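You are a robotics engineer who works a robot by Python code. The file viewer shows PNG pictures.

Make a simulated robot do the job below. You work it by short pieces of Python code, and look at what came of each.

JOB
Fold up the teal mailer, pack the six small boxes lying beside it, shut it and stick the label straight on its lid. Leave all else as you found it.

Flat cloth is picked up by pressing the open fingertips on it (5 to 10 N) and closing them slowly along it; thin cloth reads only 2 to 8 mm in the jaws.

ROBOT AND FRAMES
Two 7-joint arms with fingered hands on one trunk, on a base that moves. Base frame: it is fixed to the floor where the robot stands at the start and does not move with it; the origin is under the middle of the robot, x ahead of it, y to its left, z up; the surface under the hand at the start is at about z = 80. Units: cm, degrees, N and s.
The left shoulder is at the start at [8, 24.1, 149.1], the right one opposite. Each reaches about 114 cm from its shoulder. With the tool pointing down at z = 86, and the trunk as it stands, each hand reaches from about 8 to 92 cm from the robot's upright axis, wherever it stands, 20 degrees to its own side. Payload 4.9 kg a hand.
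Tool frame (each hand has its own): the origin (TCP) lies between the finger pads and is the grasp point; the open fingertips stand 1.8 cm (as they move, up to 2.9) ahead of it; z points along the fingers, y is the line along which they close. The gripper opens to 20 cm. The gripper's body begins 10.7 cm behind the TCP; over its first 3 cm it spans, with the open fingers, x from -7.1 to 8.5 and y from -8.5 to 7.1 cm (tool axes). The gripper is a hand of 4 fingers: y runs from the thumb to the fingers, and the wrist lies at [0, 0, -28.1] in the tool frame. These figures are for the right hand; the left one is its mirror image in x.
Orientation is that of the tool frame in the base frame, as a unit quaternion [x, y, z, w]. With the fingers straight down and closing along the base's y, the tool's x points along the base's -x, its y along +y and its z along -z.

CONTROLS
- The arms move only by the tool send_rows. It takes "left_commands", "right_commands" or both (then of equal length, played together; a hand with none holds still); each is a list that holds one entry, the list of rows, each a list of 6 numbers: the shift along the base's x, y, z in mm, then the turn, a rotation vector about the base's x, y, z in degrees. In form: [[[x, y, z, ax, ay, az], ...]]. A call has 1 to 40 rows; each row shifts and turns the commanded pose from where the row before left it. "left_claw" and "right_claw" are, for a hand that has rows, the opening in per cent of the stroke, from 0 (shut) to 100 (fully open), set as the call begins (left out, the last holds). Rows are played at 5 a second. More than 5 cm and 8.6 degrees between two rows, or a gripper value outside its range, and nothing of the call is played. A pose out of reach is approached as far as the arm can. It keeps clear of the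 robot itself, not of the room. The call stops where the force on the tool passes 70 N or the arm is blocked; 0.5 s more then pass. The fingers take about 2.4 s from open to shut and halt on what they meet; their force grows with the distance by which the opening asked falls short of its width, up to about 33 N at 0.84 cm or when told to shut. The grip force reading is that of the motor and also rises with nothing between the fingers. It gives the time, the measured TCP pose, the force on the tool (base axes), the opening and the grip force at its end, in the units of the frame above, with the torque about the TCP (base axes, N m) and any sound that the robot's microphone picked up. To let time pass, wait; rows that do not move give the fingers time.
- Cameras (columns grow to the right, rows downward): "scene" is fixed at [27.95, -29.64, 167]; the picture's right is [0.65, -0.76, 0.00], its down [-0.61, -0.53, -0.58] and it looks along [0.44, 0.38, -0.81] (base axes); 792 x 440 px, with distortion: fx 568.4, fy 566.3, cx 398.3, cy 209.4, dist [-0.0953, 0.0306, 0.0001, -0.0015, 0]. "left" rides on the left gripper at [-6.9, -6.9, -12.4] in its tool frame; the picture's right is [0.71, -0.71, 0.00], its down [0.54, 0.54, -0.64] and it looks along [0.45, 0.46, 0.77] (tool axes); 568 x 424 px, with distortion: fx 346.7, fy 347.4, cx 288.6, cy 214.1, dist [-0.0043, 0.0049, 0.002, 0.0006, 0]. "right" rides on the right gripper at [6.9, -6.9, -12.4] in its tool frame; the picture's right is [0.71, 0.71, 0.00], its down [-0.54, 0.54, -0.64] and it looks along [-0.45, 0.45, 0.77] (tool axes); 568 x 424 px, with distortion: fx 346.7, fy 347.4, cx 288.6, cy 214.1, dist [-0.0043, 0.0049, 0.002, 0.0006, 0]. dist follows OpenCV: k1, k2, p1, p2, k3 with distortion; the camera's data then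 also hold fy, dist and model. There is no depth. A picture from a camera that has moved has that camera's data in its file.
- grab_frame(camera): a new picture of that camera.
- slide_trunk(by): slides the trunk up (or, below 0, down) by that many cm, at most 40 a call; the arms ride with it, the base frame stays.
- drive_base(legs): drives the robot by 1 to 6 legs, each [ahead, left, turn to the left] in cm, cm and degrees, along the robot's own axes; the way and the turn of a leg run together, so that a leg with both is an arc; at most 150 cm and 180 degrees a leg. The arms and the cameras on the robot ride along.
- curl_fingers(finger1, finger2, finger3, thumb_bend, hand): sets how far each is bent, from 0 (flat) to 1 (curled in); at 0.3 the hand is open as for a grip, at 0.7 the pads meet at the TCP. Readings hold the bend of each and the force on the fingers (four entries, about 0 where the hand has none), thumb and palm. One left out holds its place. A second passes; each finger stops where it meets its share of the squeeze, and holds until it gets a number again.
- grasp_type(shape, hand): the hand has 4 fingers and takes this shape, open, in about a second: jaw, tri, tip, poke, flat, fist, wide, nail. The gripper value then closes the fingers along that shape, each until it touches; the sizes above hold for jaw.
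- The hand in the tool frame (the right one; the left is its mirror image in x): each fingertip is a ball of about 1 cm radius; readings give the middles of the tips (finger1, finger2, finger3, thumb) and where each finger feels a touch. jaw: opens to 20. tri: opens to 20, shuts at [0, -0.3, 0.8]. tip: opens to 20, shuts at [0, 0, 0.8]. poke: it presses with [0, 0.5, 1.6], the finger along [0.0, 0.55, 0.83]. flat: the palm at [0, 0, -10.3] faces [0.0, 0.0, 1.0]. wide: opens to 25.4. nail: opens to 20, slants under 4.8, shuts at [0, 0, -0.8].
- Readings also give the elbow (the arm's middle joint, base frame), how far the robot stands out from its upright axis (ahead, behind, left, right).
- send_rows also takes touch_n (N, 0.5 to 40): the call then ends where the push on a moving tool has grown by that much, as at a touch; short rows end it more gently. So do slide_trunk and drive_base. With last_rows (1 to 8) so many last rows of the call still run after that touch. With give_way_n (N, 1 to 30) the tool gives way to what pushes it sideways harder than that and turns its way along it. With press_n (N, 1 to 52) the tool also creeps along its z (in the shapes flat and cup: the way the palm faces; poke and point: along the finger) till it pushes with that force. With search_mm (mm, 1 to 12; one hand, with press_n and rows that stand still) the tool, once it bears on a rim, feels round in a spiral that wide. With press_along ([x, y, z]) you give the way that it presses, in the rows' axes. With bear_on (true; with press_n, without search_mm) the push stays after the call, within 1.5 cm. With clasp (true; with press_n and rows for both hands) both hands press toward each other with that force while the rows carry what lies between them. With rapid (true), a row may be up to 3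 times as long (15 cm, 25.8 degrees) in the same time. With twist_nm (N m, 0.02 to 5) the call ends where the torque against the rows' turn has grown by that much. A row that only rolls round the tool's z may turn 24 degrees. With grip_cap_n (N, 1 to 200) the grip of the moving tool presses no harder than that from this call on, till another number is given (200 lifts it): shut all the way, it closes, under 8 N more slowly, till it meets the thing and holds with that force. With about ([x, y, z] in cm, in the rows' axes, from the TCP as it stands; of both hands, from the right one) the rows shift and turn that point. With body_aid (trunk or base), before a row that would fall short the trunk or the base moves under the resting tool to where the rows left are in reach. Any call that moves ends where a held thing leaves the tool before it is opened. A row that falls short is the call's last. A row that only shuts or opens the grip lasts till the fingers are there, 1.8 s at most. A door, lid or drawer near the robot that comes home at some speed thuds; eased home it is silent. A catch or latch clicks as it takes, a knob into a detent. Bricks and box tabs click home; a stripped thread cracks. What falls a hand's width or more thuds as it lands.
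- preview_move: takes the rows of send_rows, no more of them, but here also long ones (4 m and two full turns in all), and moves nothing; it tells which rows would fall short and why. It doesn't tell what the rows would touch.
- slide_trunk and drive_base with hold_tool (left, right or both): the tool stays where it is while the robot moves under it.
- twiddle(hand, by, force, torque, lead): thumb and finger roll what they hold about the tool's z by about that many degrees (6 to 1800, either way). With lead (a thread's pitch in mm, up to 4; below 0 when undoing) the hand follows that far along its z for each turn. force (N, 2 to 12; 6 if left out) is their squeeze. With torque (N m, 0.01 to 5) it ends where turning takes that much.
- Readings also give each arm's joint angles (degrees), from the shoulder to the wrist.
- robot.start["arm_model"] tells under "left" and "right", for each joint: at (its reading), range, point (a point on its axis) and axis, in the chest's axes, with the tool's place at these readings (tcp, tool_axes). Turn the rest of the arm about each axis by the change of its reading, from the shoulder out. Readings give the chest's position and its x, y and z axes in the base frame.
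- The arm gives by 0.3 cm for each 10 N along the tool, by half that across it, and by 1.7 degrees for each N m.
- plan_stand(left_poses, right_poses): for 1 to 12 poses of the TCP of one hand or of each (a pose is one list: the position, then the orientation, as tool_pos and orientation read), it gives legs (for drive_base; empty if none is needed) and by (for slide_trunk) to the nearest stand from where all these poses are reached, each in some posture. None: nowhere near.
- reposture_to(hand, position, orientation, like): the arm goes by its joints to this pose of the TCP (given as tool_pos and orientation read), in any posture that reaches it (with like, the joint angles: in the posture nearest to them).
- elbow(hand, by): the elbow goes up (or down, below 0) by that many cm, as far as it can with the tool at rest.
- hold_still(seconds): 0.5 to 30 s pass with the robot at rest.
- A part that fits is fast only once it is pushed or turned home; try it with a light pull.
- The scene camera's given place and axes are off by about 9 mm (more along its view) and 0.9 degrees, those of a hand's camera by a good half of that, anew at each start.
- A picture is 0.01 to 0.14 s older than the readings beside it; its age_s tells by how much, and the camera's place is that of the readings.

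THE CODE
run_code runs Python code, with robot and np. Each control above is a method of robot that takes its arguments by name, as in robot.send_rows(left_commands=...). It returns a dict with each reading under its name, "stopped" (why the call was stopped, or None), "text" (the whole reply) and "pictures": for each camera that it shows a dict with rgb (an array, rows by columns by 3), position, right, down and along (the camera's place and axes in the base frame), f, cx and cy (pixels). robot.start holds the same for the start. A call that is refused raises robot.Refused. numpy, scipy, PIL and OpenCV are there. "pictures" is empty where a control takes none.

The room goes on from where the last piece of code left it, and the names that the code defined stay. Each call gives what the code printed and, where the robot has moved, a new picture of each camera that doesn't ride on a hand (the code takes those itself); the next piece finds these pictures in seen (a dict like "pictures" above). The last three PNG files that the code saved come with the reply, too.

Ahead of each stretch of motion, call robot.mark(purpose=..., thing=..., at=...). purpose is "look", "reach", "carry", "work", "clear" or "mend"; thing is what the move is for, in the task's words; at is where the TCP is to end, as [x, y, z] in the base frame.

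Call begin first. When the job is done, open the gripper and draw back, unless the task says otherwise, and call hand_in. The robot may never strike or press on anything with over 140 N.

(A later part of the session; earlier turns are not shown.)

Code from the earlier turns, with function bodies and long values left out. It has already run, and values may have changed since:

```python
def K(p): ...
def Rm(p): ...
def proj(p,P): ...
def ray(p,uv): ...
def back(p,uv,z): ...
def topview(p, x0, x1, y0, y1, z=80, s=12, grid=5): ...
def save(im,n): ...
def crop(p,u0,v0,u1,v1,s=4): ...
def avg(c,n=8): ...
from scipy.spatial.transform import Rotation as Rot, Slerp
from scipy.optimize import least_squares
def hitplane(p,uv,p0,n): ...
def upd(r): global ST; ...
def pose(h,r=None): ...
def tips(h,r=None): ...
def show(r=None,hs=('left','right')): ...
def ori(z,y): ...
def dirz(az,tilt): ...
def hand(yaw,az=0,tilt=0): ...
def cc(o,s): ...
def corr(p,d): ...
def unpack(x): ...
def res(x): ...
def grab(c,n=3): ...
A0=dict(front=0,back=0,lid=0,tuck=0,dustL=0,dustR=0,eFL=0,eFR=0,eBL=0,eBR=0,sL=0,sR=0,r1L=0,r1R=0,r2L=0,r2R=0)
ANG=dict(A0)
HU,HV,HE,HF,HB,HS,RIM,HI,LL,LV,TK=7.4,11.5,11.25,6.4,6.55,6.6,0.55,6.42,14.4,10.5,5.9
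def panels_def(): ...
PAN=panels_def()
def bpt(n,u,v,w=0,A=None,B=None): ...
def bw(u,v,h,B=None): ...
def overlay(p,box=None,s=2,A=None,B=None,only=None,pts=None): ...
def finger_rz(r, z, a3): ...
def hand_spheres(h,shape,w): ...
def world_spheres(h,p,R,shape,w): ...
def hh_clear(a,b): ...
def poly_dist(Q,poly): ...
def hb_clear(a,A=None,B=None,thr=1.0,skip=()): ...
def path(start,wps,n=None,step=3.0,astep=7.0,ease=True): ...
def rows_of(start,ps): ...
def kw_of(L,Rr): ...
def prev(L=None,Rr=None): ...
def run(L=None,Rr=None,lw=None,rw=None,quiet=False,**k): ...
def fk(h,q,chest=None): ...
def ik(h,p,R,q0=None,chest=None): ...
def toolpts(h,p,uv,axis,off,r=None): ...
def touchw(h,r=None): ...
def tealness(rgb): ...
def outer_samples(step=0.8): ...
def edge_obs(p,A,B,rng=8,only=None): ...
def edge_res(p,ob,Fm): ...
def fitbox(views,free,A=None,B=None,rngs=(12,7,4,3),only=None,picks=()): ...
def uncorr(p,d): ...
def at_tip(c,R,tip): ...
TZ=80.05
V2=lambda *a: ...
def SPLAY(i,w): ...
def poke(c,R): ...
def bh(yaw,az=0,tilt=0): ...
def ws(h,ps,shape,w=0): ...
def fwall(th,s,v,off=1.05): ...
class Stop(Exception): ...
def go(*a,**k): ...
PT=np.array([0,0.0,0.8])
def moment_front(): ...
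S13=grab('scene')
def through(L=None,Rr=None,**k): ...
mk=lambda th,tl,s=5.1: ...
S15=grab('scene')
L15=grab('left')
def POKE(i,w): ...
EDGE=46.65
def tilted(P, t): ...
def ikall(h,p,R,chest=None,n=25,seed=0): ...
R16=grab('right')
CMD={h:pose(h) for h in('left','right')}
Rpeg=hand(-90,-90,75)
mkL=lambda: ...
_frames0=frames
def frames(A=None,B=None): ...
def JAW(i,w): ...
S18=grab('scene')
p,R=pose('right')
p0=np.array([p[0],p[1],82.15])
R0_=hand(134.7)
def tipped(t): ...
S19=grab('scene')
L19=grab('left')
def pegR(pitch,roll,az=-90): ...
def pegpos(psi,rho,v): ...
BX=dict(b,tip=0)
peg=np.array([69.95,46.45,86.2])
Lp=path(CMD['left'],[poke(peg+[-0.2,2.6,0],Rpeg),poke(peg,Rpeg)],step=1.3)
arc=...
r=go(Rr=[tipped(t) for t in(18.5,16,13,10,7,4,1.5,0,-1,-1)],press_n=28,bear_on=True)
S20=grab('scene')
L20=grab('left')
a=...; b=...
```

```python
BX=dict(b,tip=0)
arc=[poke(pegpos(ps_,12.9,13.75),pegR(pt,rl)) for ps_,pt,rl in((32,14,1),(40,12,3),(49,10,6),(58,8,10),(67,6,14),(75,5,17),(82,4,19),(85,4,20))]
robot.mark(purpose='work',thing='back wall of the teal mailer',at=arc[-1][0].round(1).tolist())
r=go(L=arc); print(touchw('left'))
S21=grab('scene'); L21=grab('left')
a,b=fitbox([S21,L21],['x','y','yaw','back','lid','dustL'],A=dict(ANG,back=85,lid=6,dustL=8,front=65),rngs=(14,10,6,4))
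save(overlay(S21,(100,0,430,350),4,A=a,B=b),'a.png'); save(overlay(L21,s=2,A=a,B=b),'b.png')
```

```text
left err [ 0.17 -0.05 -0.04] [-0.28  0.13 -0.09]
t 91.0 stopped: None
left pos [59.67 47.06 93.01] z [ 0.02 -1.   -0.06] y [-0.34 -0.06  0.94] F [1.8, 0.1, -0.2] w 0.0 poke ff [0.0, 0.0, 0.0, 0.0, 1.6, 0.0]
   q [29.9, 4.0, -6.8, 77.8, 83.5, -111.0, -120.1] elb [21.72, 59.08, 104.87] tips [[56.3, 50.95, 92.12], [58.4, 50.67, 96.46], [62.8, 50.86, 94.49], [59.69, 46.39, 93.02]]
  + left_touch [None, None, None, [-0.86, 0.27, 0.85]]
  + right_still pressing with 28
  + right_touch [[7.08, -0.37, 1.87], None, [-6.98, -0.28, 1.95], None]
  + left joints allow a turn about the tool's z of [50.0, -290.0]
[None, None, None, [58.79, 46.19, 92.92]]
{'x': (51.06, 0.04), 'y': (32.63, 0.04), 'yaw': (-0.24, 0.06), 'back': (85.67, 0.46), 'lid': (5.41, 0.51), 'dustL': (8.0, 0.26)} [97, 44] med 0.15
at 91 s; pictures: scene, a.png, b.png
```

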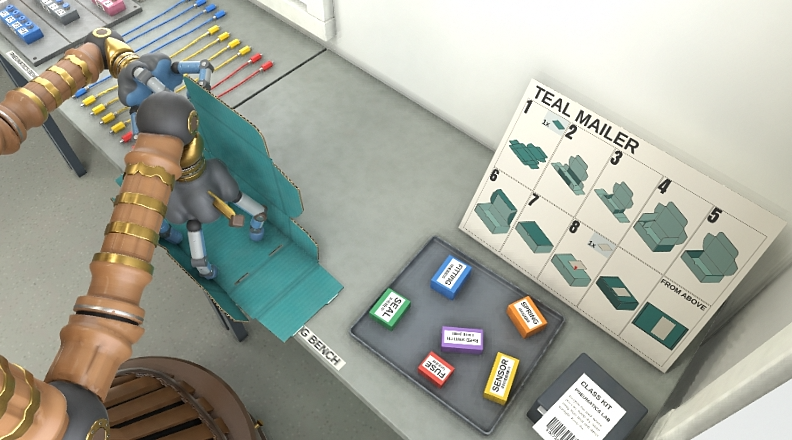

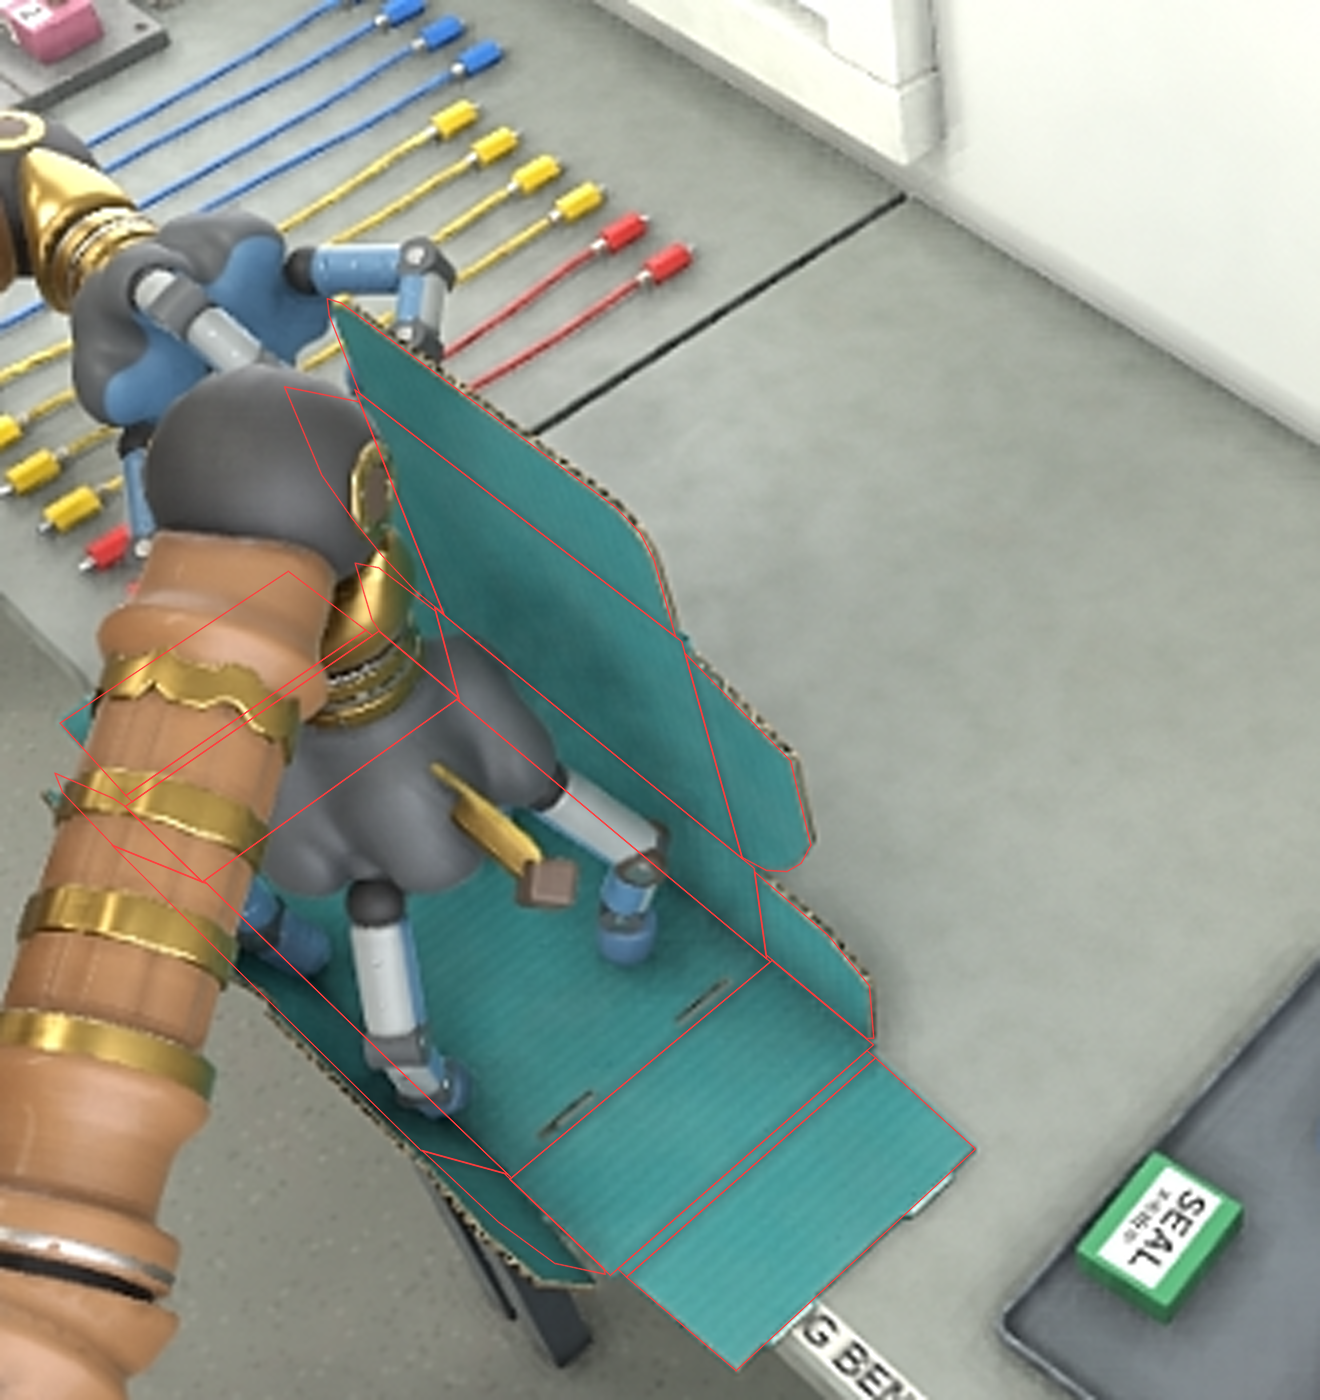

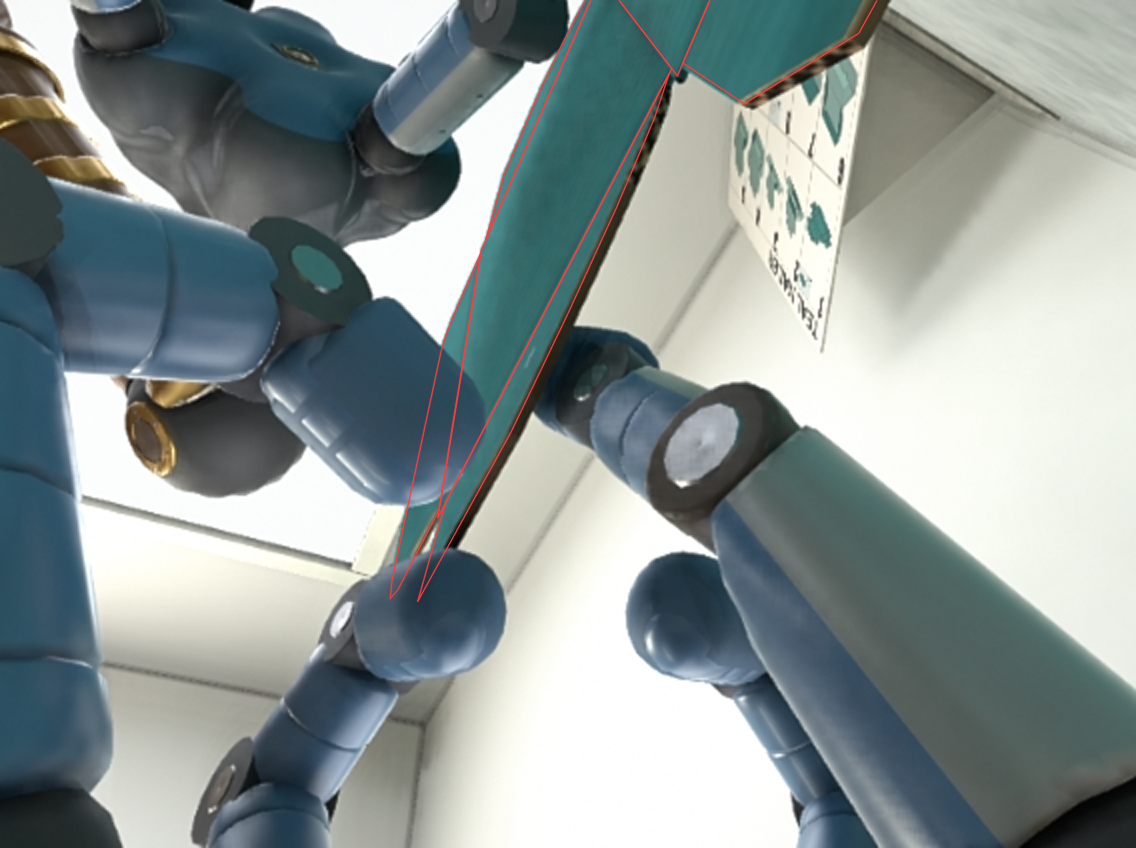

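```python
BX=dict(b,tip=0)
def jaw_touch(c,R,w,idx):
    """pose that puts the mean of the given jaw tips' middles at c"""
    r=w/2+1; T=np.array([[r,0,.8],[0,r,.8],[-r,0,.8],[0,-r,.8]]); return at_tip(c,R,T[list(idx)].mean(0))
Rhold=hand(135,90,22); hold=jaw_touch(bw(0,-23.0,1.25),Rhold,5,(0,3))
print(hold[0],hb_clear(ws('right',hold,JAW,5),thr=1.0))
steps=((48,10,5,-90),(58,7,6,-88),(69,4,4,-84),(81,3,0,-79),(93,4,0,-75),(105,6,0,-72),(116,9,0,-70),(126,12,0,-70),(134,15,0,-70),(139,17,0,-70),(141,18,0,-70))
arc2=[poke(pegpos(ps_,12.9,13.9),pegR(pt,rl,az)) for ps_,pt,rl,az in steps]
for q,s_ in zip(arc2,steps):
    A=dict(ANG,back=s_[0]+1,lid=5.5,dustL=8,front=70); print(s_[0],hb_clear(ws('left',q,POKE),A=A,thr=1.0),hb_clear(ws('right',hold,JAW,5),A=A,thr=1.2,skip=('f1.2','f4.2','f2.2','f3.2')))
rel=[poke(pegpos(ps_,12.9,13.8),pegR(pt,rl)) for ps_,pt,rl in((80,4,18),(70,5,14),(59,8,10),(49,10,6),(43,11,5),(41,11.5,4))]
prev(rel+arc2)
p,R=pose('right')
Rp=path((p,R),[(p+[0.9,-0.6,1.6],R),(bw(0,-11,5.2),hand(135,90,8)),(hold[0]+[0,0.6,1.6],hand(135,90,20)),(hold[0]+[0,0,0.15],Rhold)],step=3)
for i,q in enumerate(Rp): print(hb_clear(ws('right',q,JAW,max(5,12-1.6*(i+1))),A=dict(ANG,back=46,lid=3,front=72),thr=0.6),end='')
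prev(None,Rp)
```

```text
[50.96 11.63 82.97] {'r2R:f1.2': 0.02, 'r2R:f4.2': 0.02, 'table:f1.2': 0.2, 'table:f4.2': 0.2}
48 {'dustL:f4.2': 0.17} {'r2R:f1.1': 1.02, 'table:f1.1': 1.2}
58 {'dustL:f2.1': 0.88, 'dustL:f2.2': 0.86, 'dustL:f4.2': 0.17} {'r2R:f1.1': 1.02, 'table:f1.1': 1.2}
69 {'dustL:f2.1': 0.34, 'dustL:f2.2': 0.44, 'dustL:f4.1': 0.79, 'dustL:f4.2': 0.17} {'r2R:f1.1': 1.02, 'table:f1.1': 1.2}
81 {'dustL:f2.1': 0.46, 'dustL:f2.2': 0.56, 'dustL:f4.1': 0.24, 'dustL:f4.2': 0.13} {'r2R:f1.1': 1.02, 'table:f1.1': 1.2}
93 {'dustL:f4.1': -0.15, 'dustL:f4.2': -0.11} {'r2R:f1.1': 1.02, 'table:f1.1': 1.2}
105 {'dustL:f4.1': -0.45, 'dustL:f4.2': -0.35} {'eBR:f3.1': 1.04, 'r2R:f1.1': 1.02, 'table:f1.1': 1.2}
116 {'dustL:f4.1': -0.63, 'dustL:f4.2': -0.53} {'eBR:f3.1': 0.21, 'r2R:f1.1': 1.02, 'table:f1.1': 1.2}
126 {'dustL:f1.2': 0.48, 'dustL:f4.1': -0.73, 'dustL:f4.2': -0.63} {'eBR:f3.1': -0.08, 'r2R:f1.1': 1.02, 'table:f1.1': 1.2}
134 {'dustL:f1.1': 0.86, 'dustL:f1.2': -0.08, 'dustL:f4.1': -0.68, 'dustL:f4.2': -0.58} {'eBR:f3.1': 0.24, 'r2R:f1.1': 1.02, 'table:f1.1': 1.2}
139 {'dustL:f1.1': 0.34, 'dustL:f1.2': -0.45, 'dustL:f4.1': -0.61, 'dustL:f4.2': -0.51} {'dustR:f2.0': 0.85, 'dustR:f2.1': 0.95, 'eBR:f3.1': 0.59, 'r2R:f1.1': 1.02, 'table:f1.1': 1.2}
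141 {'dustL:f1.1': 0.15, 'dustL:f1.2': -0.68, 'dustL:f4.1': -0.57, 'dustL:f4.2': -0.47} {'dustR:f2.0': 0.83, 'dustR:f2.1': 0.9, 'eBR:f3.1': 0.75, 'r2R:f1.1': 1.02, 'table:f1.1': 1.2}
every row is in reach
left fingertips at the last pose, as now bent (base frame): [[43.9, 49.6, 89.7], [47.5, 49.7, 92.9], [50.3, 51.9, 89.7], [48.6, 46.6, 88.3]]
{}{}{}{}{}{}{}{}{}{'r2R:f1.2': 0.17, 'r2R:f4.2': 0.17, 'table:f1.2': 0.35, 'table:f4.2': 0.35}every row is in reach
right fingertips at the last pose, as now bent (base frame): [[46.0, 7.4, 79.6], [46.1, 16.5, 83.3], [55.9, 16.4, 83.2], [55.9, 7.3, 79.5]]
at 91 s; pictures: scene
```

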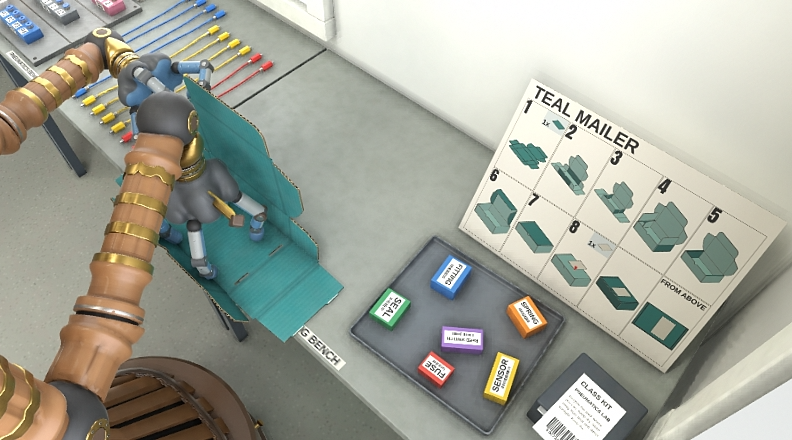

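```python
def clear_vec(S,Fm,skipmask=None,extra=()):
    d=np.full(len(S),9.)
    for n,(par,p0,ax,poly) in PAN.items():
        R,t=Fm[n]; d=np.minimum(d,poly_dist((S[:,:3]-t)@R,poly)-S[:,3]-0.08)
    if skipmask is not None: d[skipmask]=9
    dt=np.where(S[:,0]+S[:,3]*0.7>EDGE,S[:,2]-S[:,3]-TZ,9)
    # cables and tray
    dt=dt-np.where(S[:,1]+S[:,3]>60.5,1.2,0)-np.where((S[:,1]-S[:,3]<3.3)&(S[:,0]+S[:,3]>51.5),4.3,0)
    return d,dt
def opt_ori(h,shape,w,tip,Ps,As,R0s,Rstart=None,other=None,margin=0.9,wr=0.02,wsm=0.05,tipskip=1.3,B=None,tmargin=0.9):
    S0_,lab=hand_spheres(h,shape,w); mask=np.linalg.norm(S0_[:,:3]-tip,axis=1)<tipskip
    Fms=[frames(A,B) for A in As]; N=len(Ps); m=len(S0_)
    def mkR(x): return [Rot.from_rotvec(np.radians(x[3*i:3*i+3]))*R0s[i] for i in range(N)]
    def one(i,R):
        S=S0_.copy(); S[:,:3]=R.apply(S0_[:,:3]-tip)+Ps[i]; d,dt=clear_vec(S,Fms[i],mask); dt[mask]=9
        near=np.clip((np.linalg.norm(S0_[:,:3]-tip,axis=1)-1.0)/4,0.15,1)
        o=np.clip(margin*near-d,0,None)+np.clip(tmargin*near-dt,0,None)
        if other is not None:
            O=other[i] if isinstance(other,list) else other
            o=o+np.clip(2.0-(np.linalg.norm(S[:,None,:3]-O[None,:,:3],axis=2)-O[:,3]).min(1)+S[:,3],0,None)
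        return o*3
    def f(x):
        Rs=mkR(x); o=[np.r_[one(i,Rs[i]),x[3*i:3*i+3]*wr] for i in range(N)]
        seq=([Rstart] if Rstart is not None else [Rs[0]])+Rs
        o+=[np.degrees((seq[i+1]*seq[i].inv()).as_rotvec())*wsm for i in range(N)]
        return np.concatenate(o)
    sp=np.zeros((N*(m+3)+3*N,3*N),int)
    for i in range(N):
        sp[i*(m+3):(i+1)*(m+3),3*i:3*i+3]=1; sp[N*(m+3)+3*i:N*(m+3)+3*i+3,max(0,3*i-3):3*i+3]=1
    s=least_squares(f,np.zeros(3*N),jac_sparsity=sp,diff_step=None,x_scale=5,max_nfev=60)
    Rs=mkR(s.x); return [at_tip(Ps[i],Rs[i],tip) for i in range(N)]
def descr(R):
    z=R.apply([0,0,1]); az=np.degrees(np.arctan2(z[1],z[0])); tl=np.degrees(np.arccos(-z[2])); y=(hand(0,az,tl)*hand(0).inv()).inv().apply(R.apply([0,1,0]))
    return 'yaw %.0f az %.0f tilt %.0f'%(np.degrees(np.arctan2(y[1],y[0])),az,tl)
psis=(48,58,69,81,93,105,116,126,134,139,141)
As=[dict(ANG,back=t+0.5,lid=5.5,dustL=8,front=70) for t in psis]
arc2=opt_ori('left',POKE,0,PT,[pegpos(t,12.9,13.9) for t in psis],As,[pegR(s_[1],0,-86) for s_ in steps],Rstart=pegR(11.5,4),margin=0.6)
hold=jaw_touch(bw(-0.7,-23.4,1.25),Rhold,5,(0,3))
for q,A in zip(arc2,As): print(A['back'],descr(q[1]),hb_clear(ws('left',q,POKE),A=A,thr=0.7),hb_clear(ws('right',hold,JAW,5),A=A,thr=0.9,skip=('f1.2','f4.2','f2.2','f3.2')))
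prev(rel+arc2)
```

```text
48.5 yaw -92 az -88 tilt 82 {'dustL:f4.2': 0.06} {}
58.5 yaw -91 az -88 tilt 85 {'dustL:f4.2': 0.06} {}
69.5 yaw -91 az -88 tilt 89 {'dustL:f2.1': 0.58, 'dustL:f2.2': 0.68, 'dustL:f4.2': 0.06} {}
81.5 yaw -91 az -89 tilt 87 {'dustL:f2.1': 0.6, 'dustL:f2.2': 0.7, 'dustL:f4.1': 0.59, 'dustL:f4.2': 0.06} {}
93.5 yaw -92 az -90 tilt 84 {'dustL:f4.1': 0.4, 'dustL:f4.2': 0.06} {}
105.5 yaw -95 az -91 tilt 80 {'dustL:f4.1': 0.29, 'dustL:f4.2': 0.06} {}
116.5 yaw -97 az -93 tilt 76 {'dustL:f4.1': 0.28, 'dustL:f4.2': 0.06} {}
126.5 yaw -98 az -94 tilt 72 {'dustL:f4.1': 0.28, 'dustL:f4.2': 0.06} {'eBR:f3.1': 0.54}
134.5 yaw -99 az -95 tilt 69 {'dustL:f4.1': 0.28, 'dustL:f4.2': 0.06} {'eBR:f3.1': 0.53}
139.5 yaw -99 az -95 tilt 67 {'dustL:f4.1': 0.28, 'dustL:f4.2': 0.06} {'eBR:f3.1': 0.71}
141.5 yaw -98 az -95 tilt 66 {'dustL:f4.1': 0.28, 'dustL:f4.2': 0.06} {'eBR:f3.1': 0.81}
every row is in reach
left fingertips at the last pose, as now bent (base frame): [[45.6, 51.2, 90.0], [48.6, 49.4, 93.2], [52.3, 50.4, 90.3], [48.6, 46.6, 88.3]]
at 91 s; pictures: scene
```

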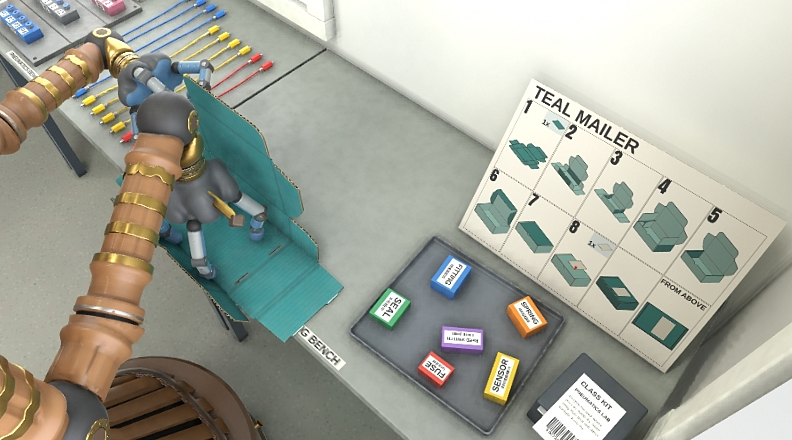

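```python
robot.mark(purpose='work',thing='back wall of the teal mailer (let it settle)',at=rel[-1][0].round(1).tolist())
r=go(L=rel); print(touchw('left'))
p,R=pose('right'); CMD['right']=(p-[0,0,0.8],R)
Rp=path((p,R),[(p+[0.9,-0.6,1.6],R),(bw(0,-11,5.2),hand(135,90,8)),(hold[0]+[0,0.6,1.6],hand(135,90,20)),(hold[0]+[0,0,0.05],Rhold)],step=3)
robot.mark(purpose='reach',thing='side flap of the teal mailer (hold down)',at=hold[0].round(1).tolist())
r=through(Rr=Rp,rw=5); print(touchw('right'))
r=go(Rr=[CMD['right']]*4,press_n=32,bear_on=True,press_along=[0,0,-1]); print(touchw('right'))
S22=grab('scene'); L22=grab('left')
a,b=fitbox([S22,L22],['x','y','yaw','back','lid','dustL','front'],A=dict(ANG,back=45,lid=3,dustL=4,front=72),rngs=(14,10,6,4))
save(overlay(S22,(100,0,430,350),4,A=a,B=b),'a.png')
```

```text
left err [ 0.16 -0.02  0.11] [-0.05  0.1  -0.07]
t 93.4 stopped: None
left pos [68.4  47.12 88.88] z [ 0.01 -0.98 -0.2 ] y [-0.07 -0.2   0.98] F [1.1, -0.6, -0.7] w 0.0 poke ff [0.1, 0.1, 0.0, 0.0, 0.3, 0.0]
   q [28.7, 16.4, -13.3, 61.6, 78.9, -102.8, -109.7] elb [30.33, 63.01, 107.59] tips [[64.89, 50.93, 89.47], [68.1, 50.2, 93.0], [71.79, 50.83, 89.95], [68.48, 46.31, 88.76]]
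  + left_touch [None, None, None, [-0.61, 0.61, 0.69]]
  + right_still pressing with 28
  + right_touch [[7.05, -0.25, 1.89], None, [-7.27, -0.09, 1.92], None]
  + left joints allow a turn about the tool's z of [60.0, -280.0]
[None, None, None, [67.76, 46.32, 89.3]]
t 96.1 stopped: None
right pos [50.59 11.27 83.  ] z [ 0.    0.37 -0.93] y [-0.71  0.66  0.26] F [1.0, 1.0, 10.7] w 5.05 jaw ff [3.5, 0.0, 0.1, 0.0, 7.0, 0.1]
   q [-22.2, -14.3, 26.9, 114.5, 28.6, -101.5, -133.6] elb [9.23, 3.35, 104.87] tips [[48.03, 9.32, 81.44], [48.08, 13.8, 83.12], [53.06, 13.93, 83.06], [52.9, 9.42, 81.53]]
  + right_touch [[3.12, -0.4, 1.91], None, None, [0.59, -3.31, 1.85]]
  + right joints allow a turn about the tool's z of [320.0, -40.0]
[[48.68, 9.66, 80.3], None, None, [52.53, 9.39, 80.28]]
right err [ 0.42 -0.02 -0.15] [-0.95 -0.57  0.25]
t 97.4 stopped: None
right pos [50.68 11.21 82.87] z [ 0.01  0.36 -0.93] y [-0.71  0.66  0.25] F [-1.0, -1.6, 34.2] w 5.0 jaw ff [13.7, 0.0, 0.0, 0.0, 21.3, 0.1]
   q [-22.4, -14.2, 26.8, 114.3, 28.0, -101.1, -133.7] elb [9.23, 3.35, 104.87] tips [[48.21, 9.41, 81.45], [48.16, 13.73, 82.95], [53.14, 13.88, 82.92], [52.91, 9.42, 81.52]]
  + left_mean force [0.36, -0.21, -0.28]
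  + left_touch [None, None, None, [-0.63, 0.61, 0.73]]
  + right_mean force [0.4, -0.93, 27.69]
  + right_still pressing with 32
  + right_touch [[3.07, -0.32, 1.82], None, None, [0.56, -3.23, 1.71]]
  + right joints allow a turn about the tool's z of [320.0, -40.0]
[[48.77, 9.62, 80.29], None, None, [52.6, 9.33, 80.33]]
{'x': (50.62, 0.03), 'y': (32.54, 0.06), 'yaw': (0.75, 0.1), 'back': (40.95, 1.64), 'lid': (2.76, 2.16), 'dustL': (1.68, 1.72), 'front': (62.72, 0.44)} [144, 0] med 0.13
at 97 s; pictures: scene, a.png
```

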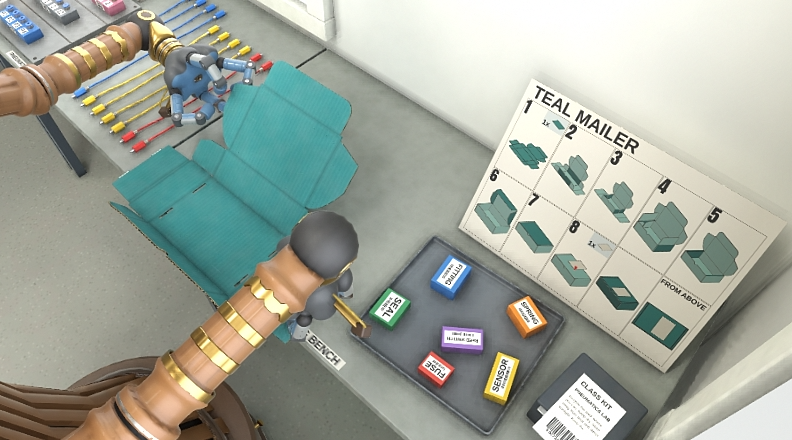

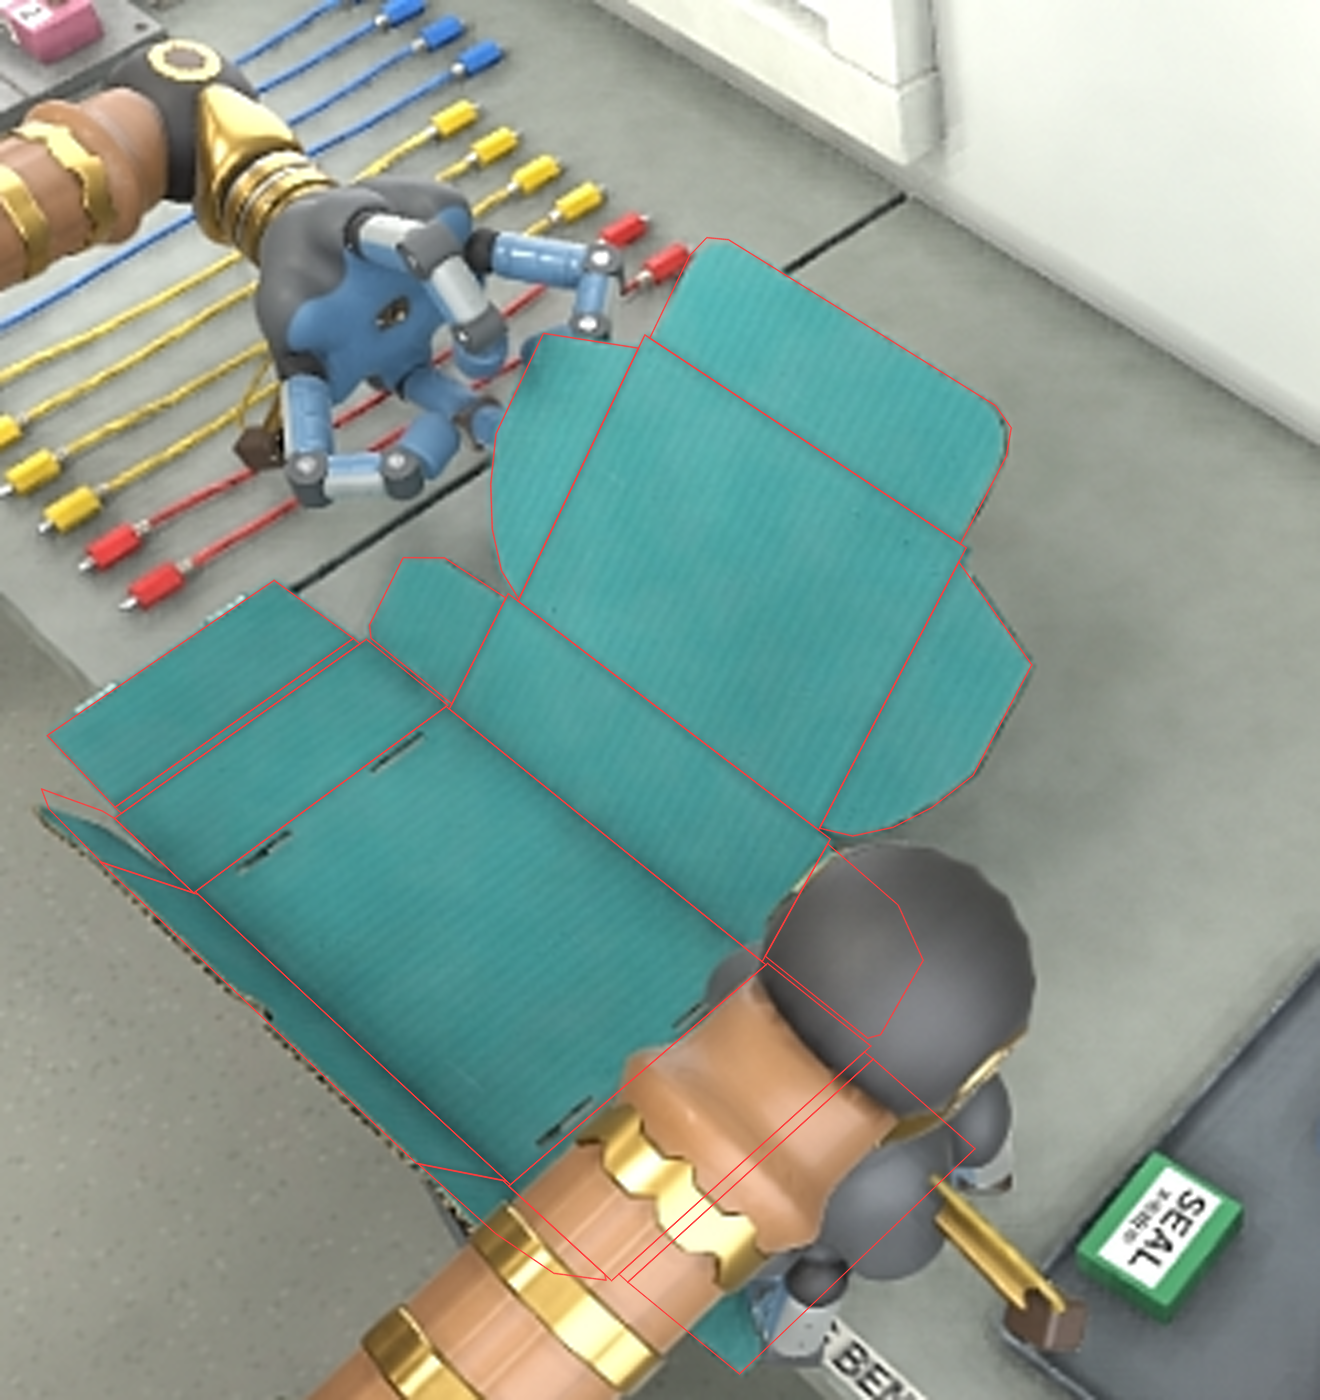

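```python
BX=dict(b,tip=0); A22=a
B16=dict(BX,x=58.62,y=32.57,yaw=-2.21)
for f0 in(68,75):
    fitbox([R16],['front'],A=dict(A0,front=f0),B=B16,rngs=(14,8,4),only=['front'])
    fitbox([L15],['front'],A=dict(A0,front=f0),B=B16,rngs=(14,8,4),only=['front'])
save(overlay(L15,s=2,A=dict(A0,front=74),B=B16,only=['front','eFL','eFR']),'a.png')
save(np.hstack([crop(S15,170,190,300,310,6),crop(S13,170,190,300,310,6)]),'b.png')
```

```text
{'front': (72.34, 0.32)} [6] med 0.07
{'front': (65.76, 0.51)} [3] med 0.88
{'front': (72.34, 0.32)} [6] med 0.07
{'front': (74.17, 0.35)} [3] med 0.12
at 97 s; pictures: a.png, b.png
```

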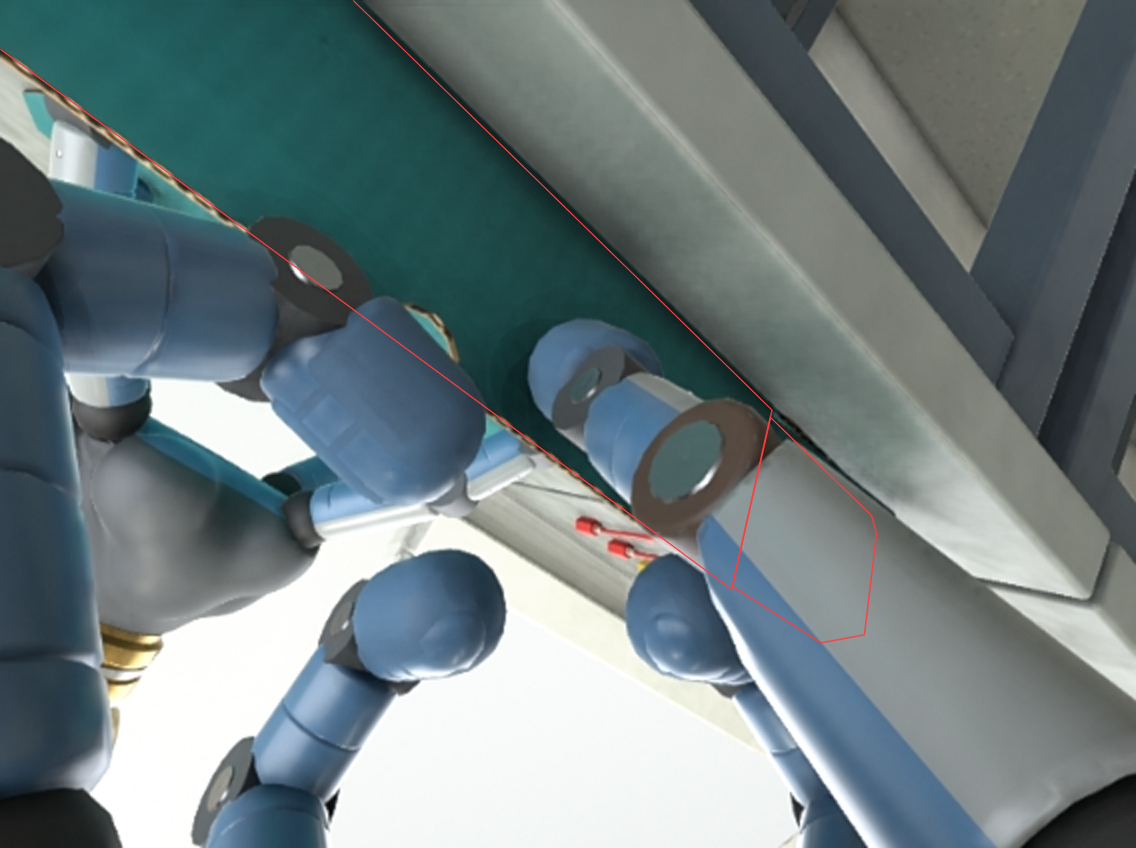

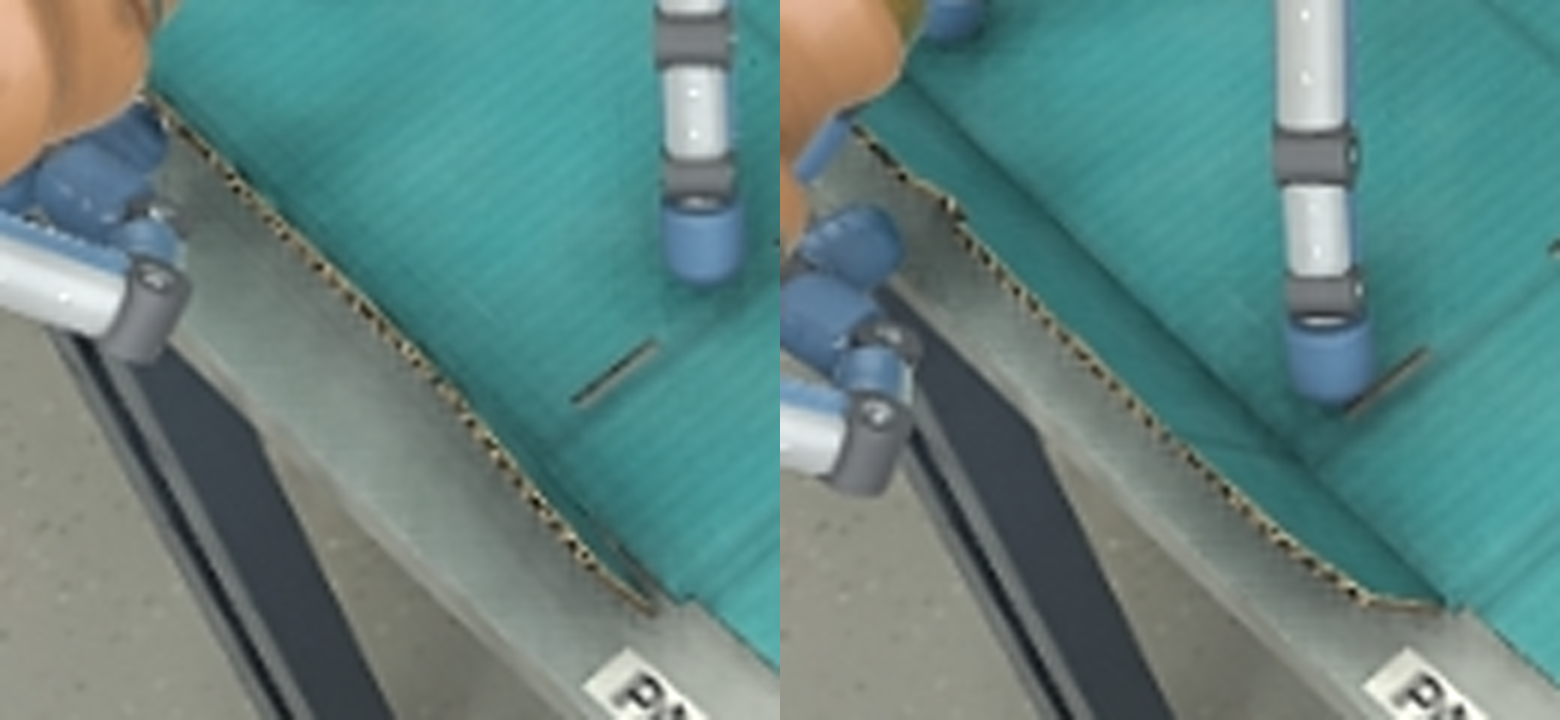

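```python
ANG.update(front=63,back=41,lid=2.5,dustL=2)
Rs=[q[1] for q in arc2]
arc2=[poke(pegpos(t,12.9,13.9),R_) for t,R_ in zip(psis,Rs)]
robot.mark(purpose='work',thing='back wall of the teal mailer',at=arc2[8][0].round(1).tolist())
r=go(L=arc2[:9]); print(touchw('left'),touchw('right'))
S23=grab('scene'); L23=grab('left')
a,b=fitbox([S23,L23],['x','y','yaw','back','lid','dustL'],A=dict(ANG,back=133,lid=5,dustL=8),B=dict(BX,yaw=2,x=50.2),rngs=(14,10,6,4))
save(overlay(S23,(0,70,380,370),4,A=a,B=b),'a.png'); save(overlay(L23,s=2,A=a,B=b),'b.png')
```

```text
left err [ 0.06 -0.23  0.19] [-0.34 -0.07 -0.15]
t 102.1 stopped: None
left pos [49.   46.93 89.91] z [-0.08 -0.93 -0.36] y [-0.1  -0.35  0.93] F [0.8, 0.2, 1.5] w 0.0 poke ff [0.0, 0.0, 0.1, 0.0, 1.1, 0.1]
   q [-5.9, -8.3, 27.0, 97.1, 70.7, -113.8, -104.0] elb [12.58, 58.46, 104.2] tips [[45.87, 50.93, 91.13], [48.95, 49.31, 94.48], [52.72, 50.07, 91.56], [48.94, 46.18, 89.65]]
  + left_touch [None, None, None, [-0.67, -0.93, 1.17]]
  + right_still pressing with 32
  + right_touch [[3.22, -0.56, 1.95], None, None, [0.6, -3.41, 1.83]]
  + left joints allow a turn about the tool's z of [70.0, -270.0]
[None, None, None, [48.33, 46.24, 88.58]] [[48.66, 9.39, 80.2], None, None, [52.53, 9.19, 80.27]]
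{'x': (50.1, 0.03), 'y': (32.49, 0.1), 'yaw': (2.08, 0.1), 'back': (124.02, 3.63), 'lid': (15.89, 5.03), 'dustL': (12.43, 2.49)} [67, 28] med 0.36
at 102 s; pictures: scene, a.png, b.png
```

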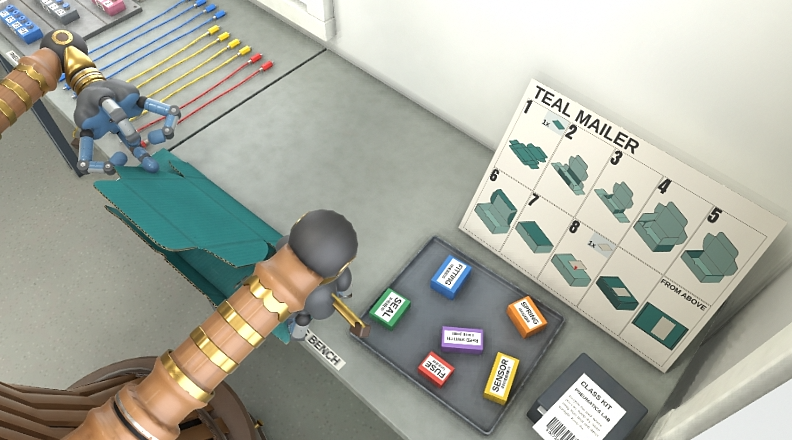

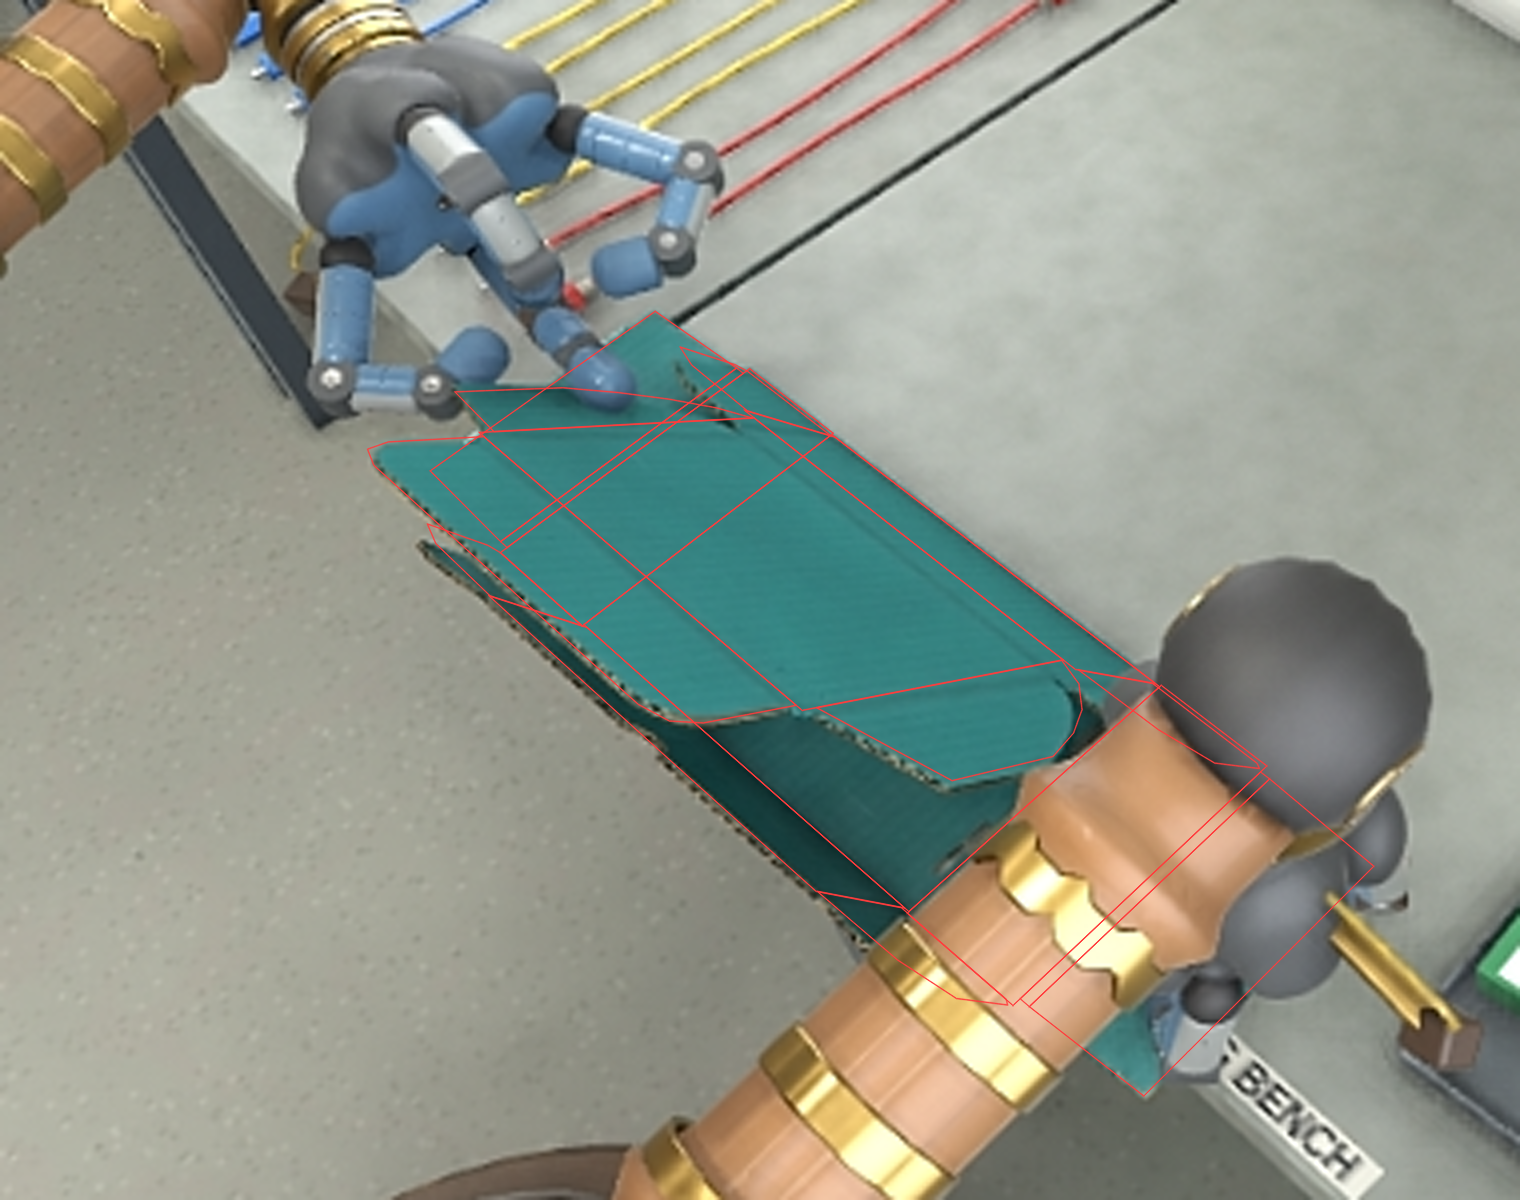

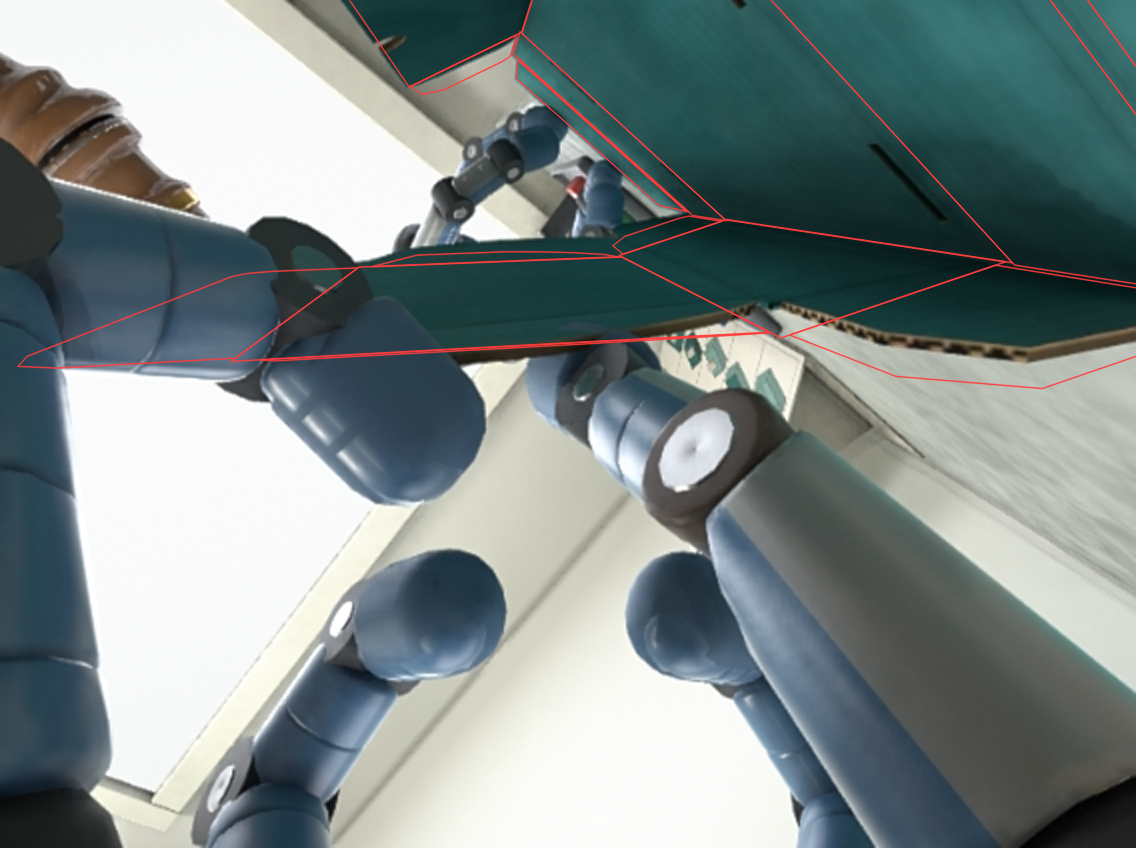

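```python
a,b=fitbox([S23,L23],['x','y','yaw','back'],A=dict(ANG,back=131,lid=5,dustL=8),B=b,rngs=(8,6,4)); BX=dict(b,tip=0)
psis2=(137,142,146,147)
As=[dict(ANG,back=t+0.5,lid=5.5,dustL=8,front=62) for t in psis2]
arc3=opt_ori('left',POKE,0,PT,[pegpos(t,12.9,13.8) for t in psis2],As,[Rs[-1]]*4,Rstart=CMD['left'][1],margin=0.6)
for q,A in zip(arc3,As): print(A['back'],descr(q[1]),hb_clear(ws('left',q,POKE),A=A,thr=0.9),hb_clear(ws('right',pose('right'),JAW,5),A=A,thr=0.5,skip=('f1.2','f4.2','f2.2','f3.2')))
prev(arc3)
robot.mark(purpose='work',thing='back wall of the teal mailer',at=arc3[-1][0].round(1).tolist())
r=go(L=arc3); print(touchw('left'))
S24=grab('scene'); L24=grab('left')
for i in range(3):
    r=upd(robot.hold_still(seconds=2.5)); print(r['clock'],r['left_mean force'],r['left_finger forces'])
a,b=fitbox([S24,L24],['x','y','yaw','back'],A=dict(ANG,back=146,lid=6,dustL=8),rngs=(8,6,4))
save(overlay(S24,(0,70,380,370),4,A=a,B=b),'a.png'); save(overlay(L24,s=2,A=a,B=b),'b.png')
```

```text
{'x': (50.12, 0.03), 'y': (32.47, 0.1), 'yaw': (2.02, 0.1), 'back': (131.95, 0.18)} [66, 28] med 0.35
137.5 yaw -99 az -95 tilt 68 {'dustL:f4.1': 0.3, 'dustL:f4.2': 0.04} {}
142.5 yaw -99 az -95 tilt 66 {'dustL:f4.1': 0.3, 'dustL:f4.2': 0.04} {}
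146.5 yaw -100 az -96 tilt 66 {'dustL:f4.1': 0.29, 'dustL:f4.2': 0.04} {}
147.5 yaw -100 az -96 tilt 65 {'dustL:f4.1': 0.29, 'dustL:f4.2': 0.04} {}
every row is in reach
left fingertips at the last pose, as now bent (base frame): [[43.4, 50.8, 89.0], [46.4, 48.8, 92.2], [50.1, 49.9, 89.4], [46.4, 46.1, 87.2]]
left err [-0.04 -0.15  0.08] [-0.26  0.12  0.26]
t 103.4 stopped: None
left pos [46.25 46.71 87.59] z [-0.09 -0.91 -0.41] y [-0.11 -0.4   0.91] F [1.1, 1.6, 3.6] w 0.0 poke ff [0.0, 0.1, 0.1, 0.0, 3.6, 0.0]
   q [-6.5, -11.9, 25.8, 99.2, 68.0, -111.5, -106.0] elb [10.15, 58.61, 104.47] tips [[43.15, 50.65, 89.05], [46.2, 48.8, 92.3], [49.99, 49.7, 89.45], [46.17, 45.96, 87.51]]
  + left_touch [None, None, None, [-0.57, -0.76, 1.03]]
  + right_still pressing with 32
  + right_touch [[3.22, -0.63, 1.91], None, None, [0.62, -3.36, 1.76]]
  + left joints allow a turn about the tool's z of [60.0, -280.0]
[None, None, None, [45.68, 46.16, 86.44]]
106.3 [0.03, 1.13, 3.59] [0.0, 0.0, 0.0, 0.0, 3.3, 0.0]
108.8 [0.35, 1.25, 3.31] [0.0, 0.0, 0.0, 0.0, 3.1, 0.0]
111.3 [1.06, 1.21, 2.69] [0.0, 0.0, 0.0, 0.0, 3.2, 0.1]
{'x': (49.84, 0.04), 'y': (32.45, 0.08), 'yaw': (2.7, 0.11), 'back': (145.1, 0.18)} [82, 26] med 0.33
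at 111 s; pictures: scene, a.png, b.png
```

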